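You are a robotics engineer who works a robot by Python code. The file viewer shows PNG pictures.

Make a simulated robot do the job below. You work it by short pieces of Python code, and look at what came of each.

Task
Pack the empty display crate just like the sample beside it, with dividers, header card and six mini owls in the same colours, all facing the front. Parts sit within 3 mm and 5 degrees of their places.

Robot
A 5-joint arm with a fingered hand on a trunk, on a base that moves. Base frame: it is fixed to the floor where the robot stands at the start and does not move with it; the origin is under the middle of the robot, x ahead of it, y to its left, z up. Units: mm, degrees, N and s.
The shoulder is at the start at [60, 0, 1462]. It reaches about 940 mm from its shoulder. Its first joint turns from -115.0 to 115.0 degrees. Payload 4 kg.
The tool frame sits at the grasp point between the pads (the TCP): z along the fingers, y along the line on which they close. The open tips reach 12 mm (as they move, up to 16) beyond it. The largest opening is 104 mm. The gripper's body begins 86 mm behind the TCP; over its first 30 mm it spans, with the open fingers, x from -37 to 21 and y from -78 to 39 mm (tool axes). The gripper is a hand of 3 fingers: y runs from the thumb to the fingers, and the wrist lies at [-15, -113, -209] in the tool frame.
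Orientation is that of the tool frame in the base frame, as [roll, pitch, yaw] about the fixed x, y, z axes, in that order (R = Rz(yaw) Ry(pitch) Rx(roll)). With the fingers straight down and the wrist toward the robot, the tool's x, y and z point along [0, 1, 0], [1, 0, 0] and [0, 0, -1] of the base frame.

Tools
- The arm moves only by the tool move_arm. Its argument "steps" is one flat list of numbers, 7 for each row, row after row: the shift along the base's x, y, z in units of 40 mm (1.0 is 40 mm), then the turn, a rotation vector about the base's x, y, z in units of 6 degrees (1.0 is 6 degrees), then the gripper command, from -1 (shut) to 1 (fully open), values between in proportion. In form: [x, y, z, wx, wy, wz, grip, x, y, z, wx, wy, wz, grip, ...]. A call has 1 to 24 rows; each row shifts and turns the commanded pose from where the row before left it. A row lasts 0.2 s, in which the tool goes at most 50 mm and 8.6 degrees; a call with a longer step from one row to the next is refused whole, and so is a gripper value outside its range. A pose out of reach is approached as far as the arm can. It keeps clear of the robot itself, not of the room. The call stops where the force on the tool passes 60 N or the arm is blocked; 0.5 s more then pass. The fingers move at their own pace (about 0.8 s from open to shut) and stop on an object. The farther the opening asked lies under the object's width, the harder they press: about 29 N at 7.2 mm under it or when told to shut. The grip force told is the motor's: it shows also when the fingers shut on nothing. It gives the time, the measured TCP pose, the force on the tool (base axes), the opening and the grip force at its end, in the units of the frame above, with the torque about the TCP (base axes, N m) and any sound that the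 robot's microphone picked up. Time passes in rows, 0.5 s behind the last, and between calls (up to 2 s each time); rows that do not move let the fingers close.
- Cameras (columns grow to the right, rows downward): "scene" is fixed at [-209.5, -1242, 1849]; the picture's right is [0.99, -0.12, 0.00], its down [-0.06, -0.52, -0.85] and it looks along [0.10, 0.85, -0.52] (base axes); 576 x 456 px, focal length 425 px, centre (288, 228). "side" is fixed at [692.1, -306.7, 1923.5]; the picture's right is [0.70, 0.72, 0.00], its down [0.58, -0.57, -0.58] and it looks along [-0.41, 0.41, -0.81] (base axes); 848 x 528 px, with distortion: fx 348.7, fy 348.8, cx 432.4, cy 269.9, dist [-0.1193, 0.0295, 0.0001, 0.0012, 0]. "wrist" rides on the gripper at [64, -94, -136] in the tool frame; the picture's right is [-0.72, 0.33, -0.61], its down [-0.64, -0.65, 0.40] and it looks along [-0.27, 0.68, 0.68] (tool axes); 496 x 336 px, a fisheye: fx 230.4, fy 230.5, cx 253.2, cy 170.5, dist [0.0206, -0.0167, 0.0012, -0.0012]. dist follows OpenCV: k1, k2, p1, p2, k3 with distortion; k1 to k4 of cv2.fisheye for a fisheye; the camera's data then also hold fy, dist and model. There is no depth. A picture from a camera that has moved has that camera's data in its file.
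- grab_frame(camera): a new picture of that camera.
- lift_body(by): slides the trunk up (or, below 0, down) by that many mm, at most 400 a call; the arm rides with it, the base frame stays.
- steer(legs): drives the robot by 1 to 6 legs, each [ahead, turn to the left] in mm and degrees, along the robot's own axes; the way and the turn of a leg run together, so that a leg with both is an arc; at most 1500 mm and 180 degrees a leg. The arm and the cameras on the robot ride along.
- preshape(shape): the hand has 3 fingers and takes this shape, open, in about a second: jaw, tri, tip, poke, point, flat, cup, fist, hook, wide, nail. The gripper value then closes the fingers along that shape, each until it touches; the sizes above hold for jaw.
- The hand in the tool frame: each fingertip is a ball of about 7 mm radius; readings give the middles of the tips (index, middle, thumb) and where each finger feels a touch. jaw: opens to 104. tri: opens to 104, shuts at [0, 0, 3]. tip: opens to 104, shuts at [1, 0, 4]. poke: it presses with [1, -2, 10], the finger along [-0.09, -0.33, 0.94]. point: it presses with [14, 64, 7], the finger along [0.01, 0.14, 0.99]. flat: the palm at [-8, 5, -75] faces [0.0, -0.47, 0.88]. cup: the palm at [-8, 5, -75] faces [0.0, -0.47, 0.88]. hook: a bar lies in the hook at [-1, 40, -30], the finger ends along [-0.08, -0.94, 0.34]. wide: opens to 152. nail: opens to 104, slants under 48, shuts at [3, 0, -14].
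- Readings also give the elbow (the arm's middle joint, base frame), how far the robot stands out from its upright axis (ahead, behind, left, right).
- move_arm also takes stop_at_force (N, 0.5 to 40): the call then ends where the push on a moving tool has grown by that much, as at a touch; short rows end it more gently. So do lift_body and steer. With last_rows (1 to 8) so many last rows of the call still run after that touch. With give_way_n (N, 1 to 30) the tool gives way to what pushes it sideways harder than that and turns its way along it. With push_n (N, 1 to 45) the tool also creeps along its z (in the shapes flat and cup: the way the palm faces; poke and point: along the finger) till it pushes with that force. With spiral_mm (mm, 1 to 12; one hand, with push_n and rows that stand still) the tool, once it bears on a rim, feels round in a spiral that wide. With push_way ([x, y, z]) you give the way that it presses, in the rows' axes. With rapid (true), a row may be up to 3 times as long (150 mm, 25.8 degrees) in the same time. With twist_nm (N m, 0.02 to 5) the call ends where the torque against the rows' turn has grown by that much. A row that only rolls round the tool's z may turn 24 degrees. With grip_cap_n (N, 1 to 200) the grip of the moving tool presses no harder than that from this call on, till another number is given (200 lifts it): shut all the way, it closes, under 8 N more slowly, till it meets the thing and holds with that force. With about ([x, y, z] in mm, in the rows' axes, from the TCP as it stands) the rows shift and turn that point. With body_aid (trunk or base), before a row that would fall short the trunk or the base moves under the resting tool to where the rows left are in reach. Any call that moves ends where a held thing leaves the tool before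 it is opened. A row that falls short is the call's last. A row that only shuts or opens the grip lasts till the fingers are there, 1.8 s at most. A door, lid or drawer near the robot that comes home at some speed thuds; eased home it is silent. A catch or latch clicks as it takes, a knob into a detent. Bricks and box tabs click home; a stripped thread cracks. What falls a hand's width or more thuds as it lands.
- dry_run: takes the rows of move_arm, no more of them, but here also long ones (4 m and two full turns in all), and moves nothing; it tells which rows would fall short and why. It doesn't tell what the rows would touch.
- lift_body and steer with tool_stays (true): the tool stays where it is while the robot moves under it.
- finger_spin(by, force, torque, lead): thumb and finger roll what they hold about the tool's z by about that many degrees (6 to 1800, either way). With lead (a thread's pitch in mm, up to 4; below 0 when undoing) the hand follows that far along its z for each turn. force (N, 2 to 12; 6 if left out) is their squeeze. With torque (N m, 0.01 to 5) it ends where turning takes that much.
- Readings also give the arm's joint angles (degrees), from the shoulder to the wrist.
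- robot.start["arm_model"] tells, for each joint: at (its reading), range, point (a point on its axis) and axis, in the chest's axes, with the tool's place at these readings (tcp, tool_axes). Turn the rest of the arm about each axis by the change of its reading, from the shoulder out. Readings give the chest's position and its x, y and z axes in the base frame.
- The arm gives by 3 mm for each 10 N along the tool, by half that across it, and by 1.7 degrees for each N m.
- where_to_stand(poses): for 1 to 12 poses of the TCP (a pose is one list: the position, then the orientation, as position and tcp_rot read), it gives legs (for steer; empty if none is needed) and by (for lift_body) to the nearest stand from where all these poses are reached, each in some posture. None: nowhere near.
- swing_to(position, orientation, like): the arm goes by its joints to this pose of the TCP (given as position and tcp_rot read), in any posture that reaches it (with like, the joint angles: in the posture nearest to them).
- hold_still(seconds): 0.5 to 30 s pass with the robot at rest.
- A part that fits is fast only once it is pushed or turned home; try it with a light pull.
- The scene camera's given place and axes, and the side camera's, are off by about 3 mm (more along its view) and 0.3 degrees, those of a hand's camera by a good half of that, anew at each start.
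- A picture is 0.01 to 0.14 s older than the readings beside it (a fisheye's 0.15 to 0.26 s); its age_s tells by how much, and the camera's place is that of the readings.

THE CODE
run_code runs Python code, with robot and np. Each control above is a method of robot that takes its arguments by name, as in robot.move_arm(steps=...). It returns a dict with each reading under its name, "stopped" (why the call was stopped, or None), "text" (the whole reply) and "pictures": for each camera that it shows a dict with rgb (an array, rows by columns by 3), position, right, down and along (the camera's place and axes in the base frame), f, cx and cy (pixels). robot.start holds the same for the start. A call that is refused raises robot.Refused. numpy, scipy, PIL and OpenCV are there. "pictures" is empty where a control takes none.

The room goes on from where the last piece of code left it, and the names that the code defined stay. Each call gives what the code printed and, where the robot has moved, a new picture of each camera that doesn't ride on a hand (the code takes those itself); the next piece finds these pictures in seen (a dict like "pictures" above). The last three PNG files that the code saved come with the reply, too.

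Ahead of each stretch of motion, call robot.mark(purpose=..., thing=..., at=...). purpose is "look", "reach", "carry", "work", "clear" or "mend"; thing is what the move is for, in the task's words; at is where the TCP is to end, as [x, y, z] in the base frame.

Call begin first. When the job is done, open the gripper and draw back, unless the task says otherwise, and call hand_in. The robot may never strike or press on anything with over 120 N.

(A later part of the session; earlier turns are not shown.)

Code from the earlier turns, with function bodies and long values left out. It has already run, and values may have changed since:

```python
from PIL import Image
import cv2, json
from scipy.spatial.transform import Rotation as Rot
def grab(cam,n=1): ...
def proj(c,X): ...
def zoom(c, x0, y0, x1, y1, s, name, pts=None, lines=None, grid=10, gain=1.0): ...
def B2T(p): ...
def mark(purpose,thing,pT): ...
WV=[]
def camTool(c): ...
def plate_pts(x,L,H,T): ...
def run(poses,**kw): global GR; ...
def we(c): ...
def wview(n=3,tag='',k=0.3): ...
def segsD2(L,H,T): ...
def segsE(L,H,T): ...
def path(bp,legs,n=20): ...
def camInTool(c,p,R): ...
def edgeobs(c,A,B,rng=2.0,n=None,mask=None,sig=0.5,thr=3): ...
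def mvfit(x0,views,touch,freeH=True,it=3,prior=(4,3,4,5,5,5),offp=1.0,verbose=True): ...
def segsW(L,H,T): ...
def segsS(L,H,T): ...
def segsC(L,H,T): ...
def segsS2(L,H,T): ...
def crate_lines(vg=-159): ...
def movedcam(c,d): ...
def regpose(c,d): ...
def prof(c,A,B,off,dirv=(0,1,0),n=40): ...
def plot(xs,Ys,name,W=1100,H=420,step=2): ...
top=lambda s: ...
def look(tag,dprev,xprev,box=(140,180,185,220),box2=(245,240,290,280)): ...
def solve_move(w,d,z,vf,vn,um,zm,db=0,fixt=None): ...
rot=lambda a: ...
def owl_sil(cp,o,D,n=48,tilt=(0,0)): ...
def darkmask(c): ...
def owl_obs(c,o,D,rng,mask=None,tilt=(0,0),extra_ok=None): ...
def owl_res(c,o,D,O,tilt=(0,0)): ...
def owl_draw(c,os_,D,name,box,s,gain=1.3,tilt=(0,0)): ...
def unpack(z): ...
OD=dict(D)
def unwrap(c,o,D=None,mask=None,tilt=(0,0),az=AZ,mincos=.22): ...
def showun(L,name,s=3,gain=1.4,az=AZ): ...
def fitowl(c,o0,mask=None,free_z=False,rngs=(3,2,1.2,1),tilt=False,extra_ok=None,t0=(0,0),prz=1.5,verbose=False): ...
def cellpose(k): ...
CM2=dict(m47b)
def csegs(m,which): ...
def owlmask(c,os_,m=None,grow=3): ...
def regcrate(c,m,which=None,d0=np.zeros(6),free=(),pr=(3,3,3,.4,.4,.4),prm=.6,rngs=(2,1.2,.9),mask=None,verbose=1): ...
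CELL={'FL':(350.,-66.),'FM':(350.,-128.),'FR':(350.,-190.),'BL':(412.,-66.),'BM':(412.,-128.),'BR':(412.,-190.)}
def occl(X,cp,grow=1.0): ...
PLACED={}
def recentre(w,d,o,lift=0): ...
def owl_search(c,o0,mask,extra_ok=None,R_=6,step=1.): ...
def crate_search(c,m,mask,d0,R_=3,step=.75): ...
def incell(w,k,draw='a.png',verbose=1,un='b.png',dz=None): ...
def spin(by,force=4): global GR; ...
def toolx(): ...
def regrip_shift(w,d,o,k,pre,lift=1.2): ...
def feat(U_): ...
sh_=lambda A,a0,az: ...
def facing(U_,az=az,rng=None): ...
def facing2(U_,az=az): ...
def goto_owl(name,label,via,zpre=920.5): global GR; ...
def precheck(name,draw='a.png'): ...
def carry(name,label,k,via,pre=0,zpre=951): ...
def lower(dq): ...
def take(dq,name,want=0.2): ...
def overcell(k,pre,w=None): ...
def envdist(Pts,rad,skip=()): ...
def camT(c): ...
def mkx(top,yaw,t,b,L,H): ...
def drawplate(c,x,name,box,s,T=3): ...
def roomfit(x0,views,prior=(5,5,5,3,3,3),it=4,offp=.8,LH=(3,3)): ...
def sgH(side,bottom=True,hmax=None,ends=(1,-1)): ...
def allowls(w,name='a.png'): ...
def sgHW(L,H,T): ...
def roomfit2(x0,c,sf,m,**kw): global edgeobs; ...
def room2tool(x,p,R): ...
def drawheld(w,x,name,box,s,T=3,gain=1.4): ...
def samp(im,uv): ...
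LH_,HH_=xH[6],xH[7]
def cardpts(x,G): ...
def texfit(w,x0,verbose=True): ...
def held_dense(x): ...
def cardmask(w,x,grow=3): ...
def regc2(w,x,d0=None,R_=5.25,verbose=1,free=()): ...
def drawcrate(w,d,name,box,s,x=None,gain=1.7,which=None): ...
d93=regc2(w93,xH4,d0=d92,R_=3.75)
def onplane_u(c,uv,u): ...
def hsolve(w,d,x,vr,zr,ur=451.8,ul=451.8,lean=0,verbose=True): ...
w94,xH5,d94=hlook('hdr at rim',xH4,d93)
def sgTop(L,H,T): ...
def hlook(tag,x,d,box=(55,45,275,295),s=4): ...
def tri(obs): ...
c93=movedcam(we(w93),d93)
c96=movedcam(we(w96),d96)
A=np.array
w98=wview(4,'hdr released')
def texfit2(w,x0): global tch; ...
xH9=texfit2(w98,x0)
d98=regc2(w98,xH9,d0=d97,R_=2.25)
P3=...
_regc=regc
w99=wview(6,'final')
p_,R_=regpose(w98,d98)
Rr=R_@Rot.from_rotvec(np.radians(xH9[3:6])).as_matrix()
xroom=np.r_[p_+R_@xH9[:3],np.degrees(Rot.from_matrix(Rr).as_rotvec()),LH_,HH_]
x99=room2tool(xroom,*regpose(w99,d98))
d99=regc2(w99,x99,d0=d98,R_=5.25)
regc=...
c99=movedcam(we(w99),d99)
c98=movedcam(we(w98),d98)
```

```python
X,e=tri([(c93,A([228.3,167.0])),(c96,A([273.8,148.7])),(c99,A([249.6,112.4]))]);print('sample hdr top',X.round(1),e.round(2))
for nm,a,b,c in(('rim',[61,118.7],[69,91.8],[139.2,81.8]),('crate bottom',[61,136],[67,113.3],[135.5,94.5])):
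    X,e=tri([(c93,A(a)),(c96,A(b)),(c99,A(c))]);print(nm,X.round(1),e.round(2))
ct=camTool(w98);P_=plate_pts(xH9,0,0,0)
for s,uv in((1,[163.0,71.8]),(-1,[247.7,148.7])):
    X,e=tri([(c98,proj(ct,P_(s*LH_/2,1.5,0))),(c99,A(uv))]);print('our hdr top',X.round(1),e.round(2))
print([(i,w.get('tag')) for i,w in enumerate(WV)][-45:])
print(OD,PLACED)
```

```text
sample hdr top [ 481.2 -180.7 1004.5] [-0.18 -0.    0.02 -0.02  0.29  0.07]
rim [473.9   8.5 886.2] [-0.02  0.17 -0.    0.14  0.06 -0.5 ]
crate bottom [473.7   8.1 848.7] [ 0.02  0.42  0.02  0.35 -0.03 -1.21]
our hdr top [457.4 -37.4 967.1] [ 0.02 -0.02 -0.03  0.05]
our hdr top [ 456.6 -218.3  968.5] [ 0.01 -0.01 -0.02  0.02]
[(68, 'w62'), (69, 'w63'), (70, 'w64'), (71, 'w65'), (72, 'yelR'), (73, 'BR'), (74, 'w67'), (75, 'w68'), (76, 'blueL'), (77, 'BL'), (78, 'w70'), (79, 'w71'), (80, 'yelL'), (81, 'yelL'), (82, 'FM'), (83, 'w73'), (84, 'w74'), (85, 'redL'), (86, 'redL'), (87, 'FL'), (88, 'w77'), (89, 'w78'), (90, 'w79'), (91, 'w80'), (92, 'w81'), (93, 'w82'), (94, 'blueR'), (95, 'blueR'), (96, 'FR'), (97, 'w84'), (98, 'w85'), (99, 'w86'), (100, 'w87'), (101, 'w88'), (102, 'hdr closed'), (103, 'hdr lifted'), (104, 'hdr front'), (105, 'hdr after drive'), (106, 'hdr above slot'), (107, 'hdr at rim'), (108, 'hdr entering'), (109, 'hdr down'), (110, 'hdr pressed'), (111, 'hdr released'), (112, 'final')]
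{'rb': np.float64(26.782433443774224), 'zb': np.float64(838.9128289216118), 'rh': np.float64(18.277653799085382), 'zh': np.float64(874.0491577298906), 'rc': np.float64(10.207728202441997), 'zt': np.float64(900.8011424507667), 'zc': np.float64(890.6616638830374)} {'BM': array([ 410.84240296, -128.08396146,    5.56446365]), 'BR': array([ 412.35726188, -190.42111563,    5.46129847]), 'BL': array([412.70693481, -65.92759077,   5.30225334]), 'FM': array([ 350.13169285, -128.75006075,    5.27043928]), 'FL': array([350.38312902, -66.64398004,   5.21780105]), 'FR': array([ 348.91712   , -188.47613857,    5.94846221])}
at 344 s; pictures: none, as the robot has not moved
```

```python
az_=np.arange(120,241.)
def oneowl(w,d,k,others=None,tilt=True):
    cr=movedcam(we(w),d);cp=B2T(cr['position']);hm=darkmask(w)
    o0=np.r_[PLACED[k][:2],5.5];near=[v for kk,v in PLACED.items() if kk!=k and (others is None or kk in others) and np.linalg.norm(v[:2]-cp[:2])<np.linalg.norm(o0[:2]-cp[:2])]
    mk=owlmask(cr,near,hm,grow=2);eo=lambda P_,nm,cp:occl(P_,cp)
    z=fitowl(cr,owl_search(cr,o0,mk,eo,R_=3),mk,free_z=True,extra_ok=eo,rngs=(1.5,1.1,1),prz=.5);zt=fitowl(cr,z[:3],mk,tilt=True,extra_ok=eo,rngs=(1.2,1))
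    U1=unwrap(cr,zt[:3],mask=mk,az=az_,tilt=zt[3:]);U0=unwrap(cr,z[:3],mask=mk,az=az_)
    return z,zt,U1,facing2(U1,az_),facing2(U0,az_),cp
L=[]
for i in list(range(88,100))+[106,107,112]:
    w=WV[i]
    try:
        d={106:d93,107:d94,112:d99}.get(i)
        if d is None: d=regc(w,list(PLACED.values()),verbose=0)[0]
        z,zt,U1,f1,f0,cp=oneowl(w,d,'FL');L.append((w['tag'],U1))
        print(i,w['tag'],'cam',cp.round(0),'off',(z[:2]-CELL['FL']).round(1),'tilt',zt[3:].round(1),[float(x) for x in f1],[float(x) for x in f0])
    except Exception as e: print(i,w['tag'],'fail',e)
showun(L[-9:],'a.png',s=2,az=az_)
```

```text
88 w77 cam [ 240.  -64. 1044.] off [-1.9 -3.5] tilt [ 1.  -0.7] [231.25, 0.4] [231.25, 0.39]
89 w78 cam [ 240.  -64. 1043.] off [-3.9 -1.6] tilt [0.  0.1] [208.25, 0.93] [208.25, 0.93]
90 w79 cam [ 237.  -64. 1044.] off [-4.  -1.8] tilt [0.3 0.3] [208.25, 0.94] [208.5, 0.94]
91 w80 cam [ 239.  -60. 1045.] off [-0.2 -2. ] tilt [ 0.9 -0. ] [210.25, 0.94] [209.75, 0.94]
92 w81 cam [ 239.  -60. 1044.] off [ 0.1 -0.6] tilt [0.2 0.2] [177.0, 0.97] [176.75, 0.97]
93 w82 cam [ 239.  -61. 1048.] off [ 0.3 -0.7] tilt [-0.1  0.1] [176.75, 0.97] [177.0, 0.97]
94 blueR cam [ 253. -256. 1057.] off [ 1.  -3.7] tilt [0.8 2.3] [198.75, 0.21] [198.75, 0.25]
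95 blueR cam [ 255. -258. 1040.] off [ 0.8 -4.4] tilt [-0.3  0.3] [232.0, -1.0] [232.0, -1.0]
96 FR cam [ 243. -159. 1088.] off [ 0.8 -2.3] tilt [0.7 0.5] [176.5, 0.93] [176.5, 0.94]
97 w84 cam [ 244. -156. 1043.] off [ 0.3 -2.2] tilt [0.2 0.4] [175.75, 0.95] [176.25, 0.94]
98 w85 cam [ 244. -156. 1044.] off [ 0.3 -2.2] tilt [0.3 0.5] [175.75, 0.95] [176.25, 0.95]
99 w86 cam [ 270. -192. 1106.] off [ 2.1 -1.5] tilt [-0.3 -1.6] [176.5, 0.94] [175.75, 0.94]
106 hdr above slot cam [ 348. -147. 1138.] off [ 1.9 -1.6] tilt [-0.3  0.5] [174.75, 0.93] [175.25, 0.93]
107 hdr at rim cam [ 349. -139. 1126.] off [ 1.8 -1.3] tilt [-0.5  0.5] [175.5, 0.92] [175.75, 0.92]
112 final cam [ 216. -149. 1232.] off [ 1.2 -1.4] tilt [2.  0.9] [176.0, 0.86] [176.25, 0.88]
at 344 s; pictures: a.png
```

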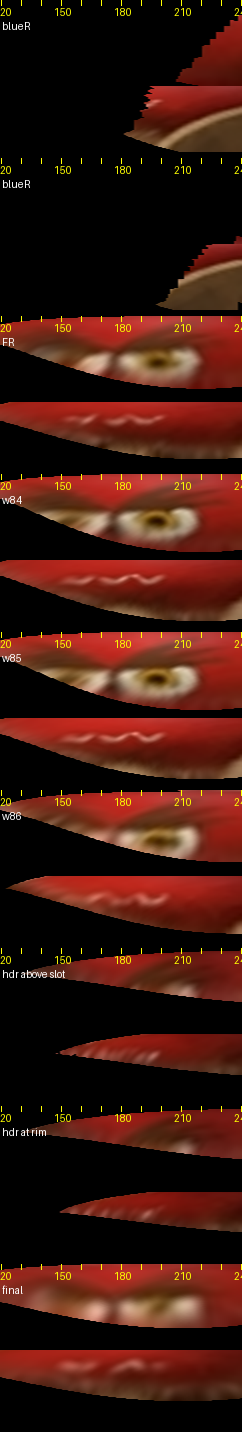

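```python
s1=grab('side',8);s0=robot.start['pictures']['side']
box=(350,235,600,528);k=3
I=Image.new('RGB',((box[2]-box[0])*k*2+10,(box[3]-box[1])*k))
for i,s in enumerate((s0,s1)):
    I.paste(Image.fromarray(np.clip(s['rgb']*1.4,0,255).astype(np.uint8)).crop(box).resize(((box[2]-box[0])*k,(box[3]-box[1])*k),Image.BICUBIC),(i*((box[2]-box[0])*k+10),0))
I.save('a.png')
a0=cv2.GaussianBlur(s0['rgb'].astype(np.float32),(0,0),1);a1=cv2.GaussianBlur(s1['f32'],(0,0),1);a0*=np.median(a1/(a0+1e-3),axis=(0,1))
Image.fromarray(np.clip(np.abs(a1-a0)*4,0,255).astype(np.uint8)).resize((1272,792)).save('b.png')
zoom(s1,410,285,540,395,8,'c.png',gain=1.7,grid=0)
```

```text
at 344 s; pictures: a.png, b.png, c.png
```

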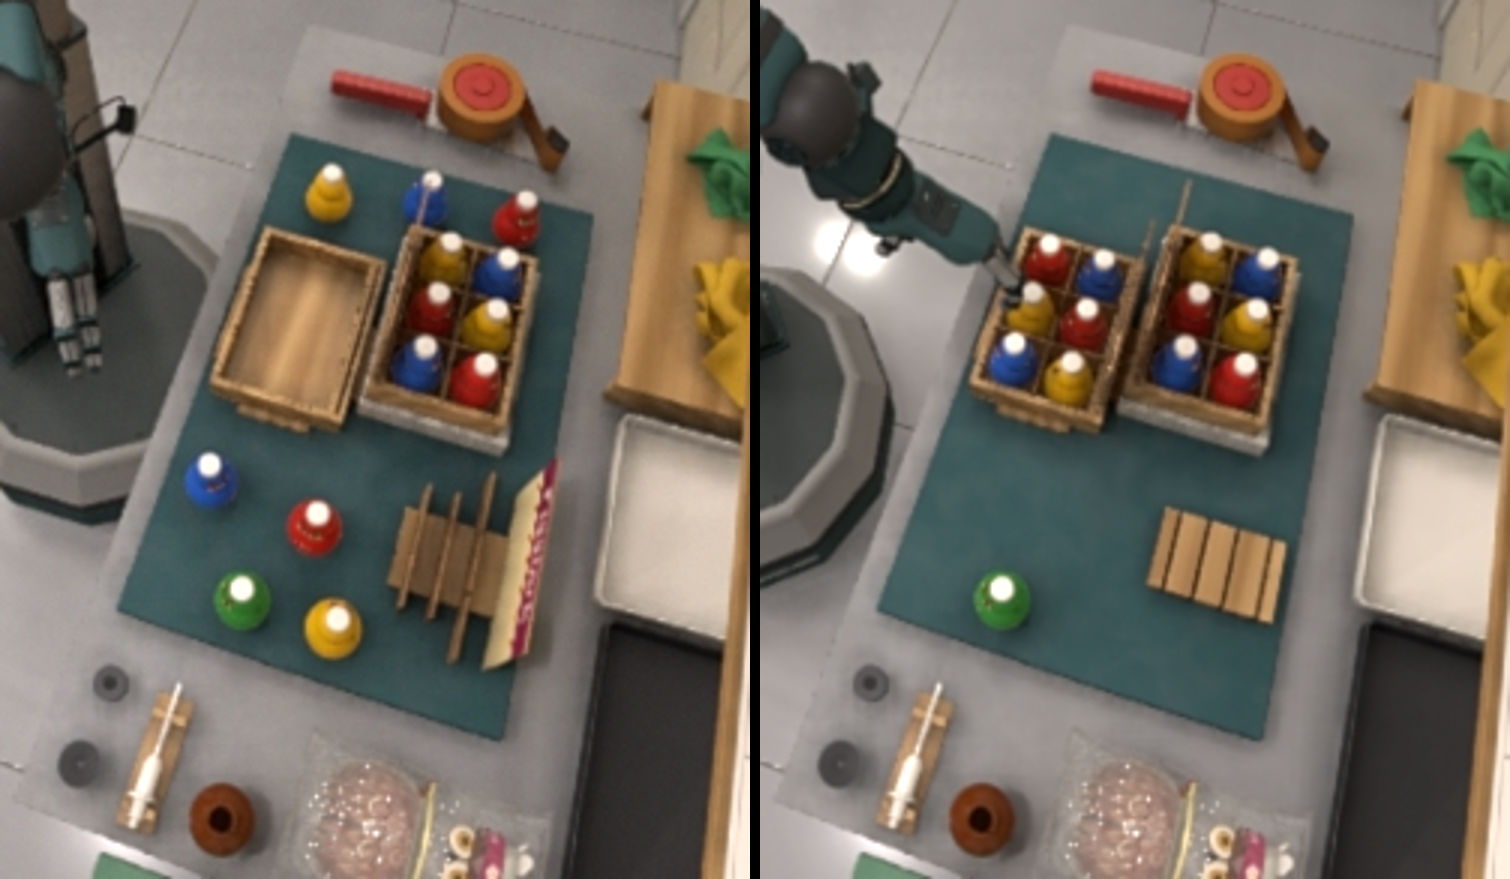

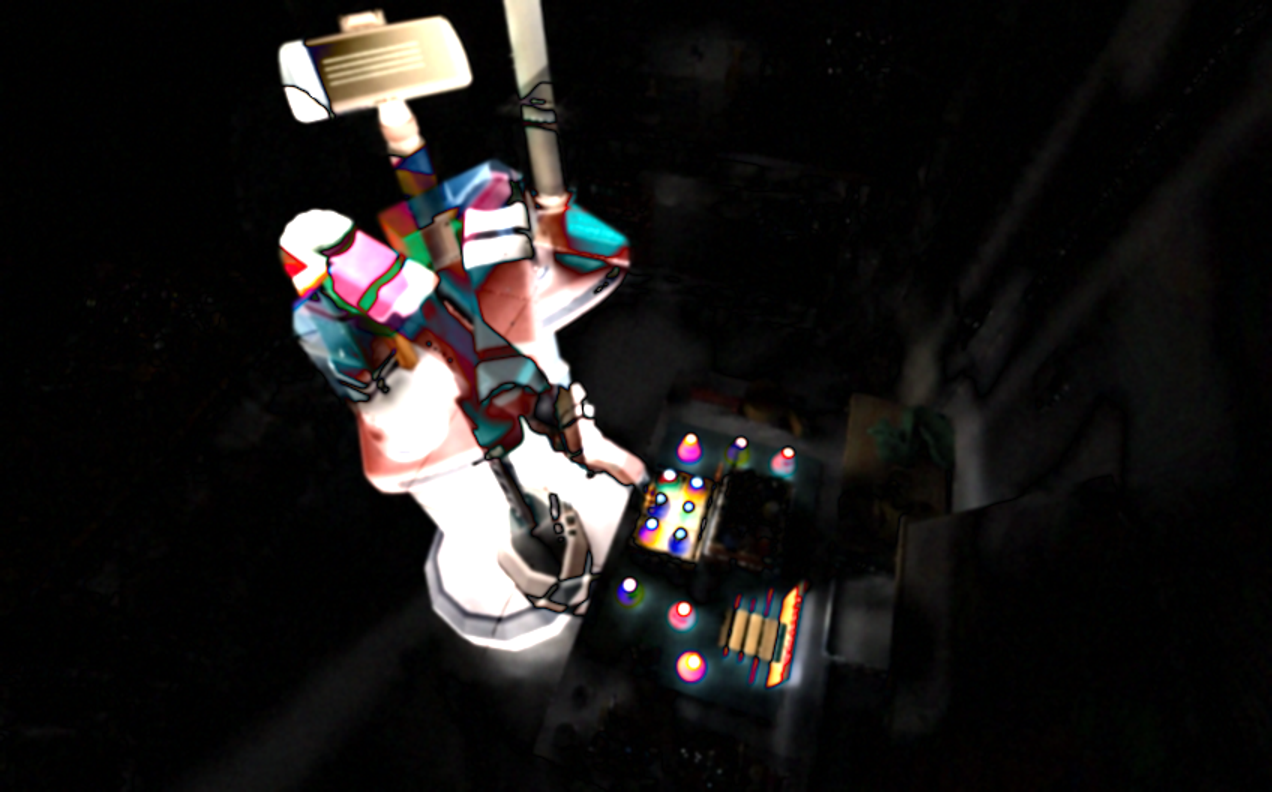

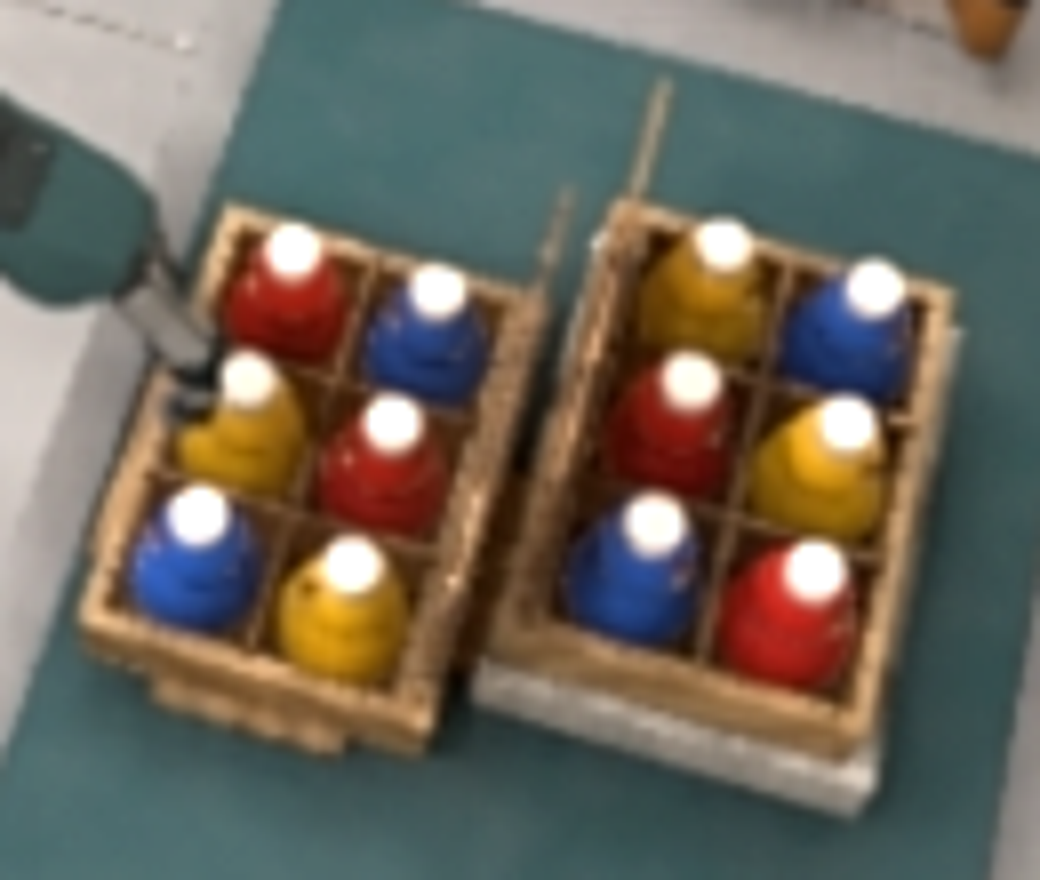

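Request:
hand_in()

```text
Handed in.
```

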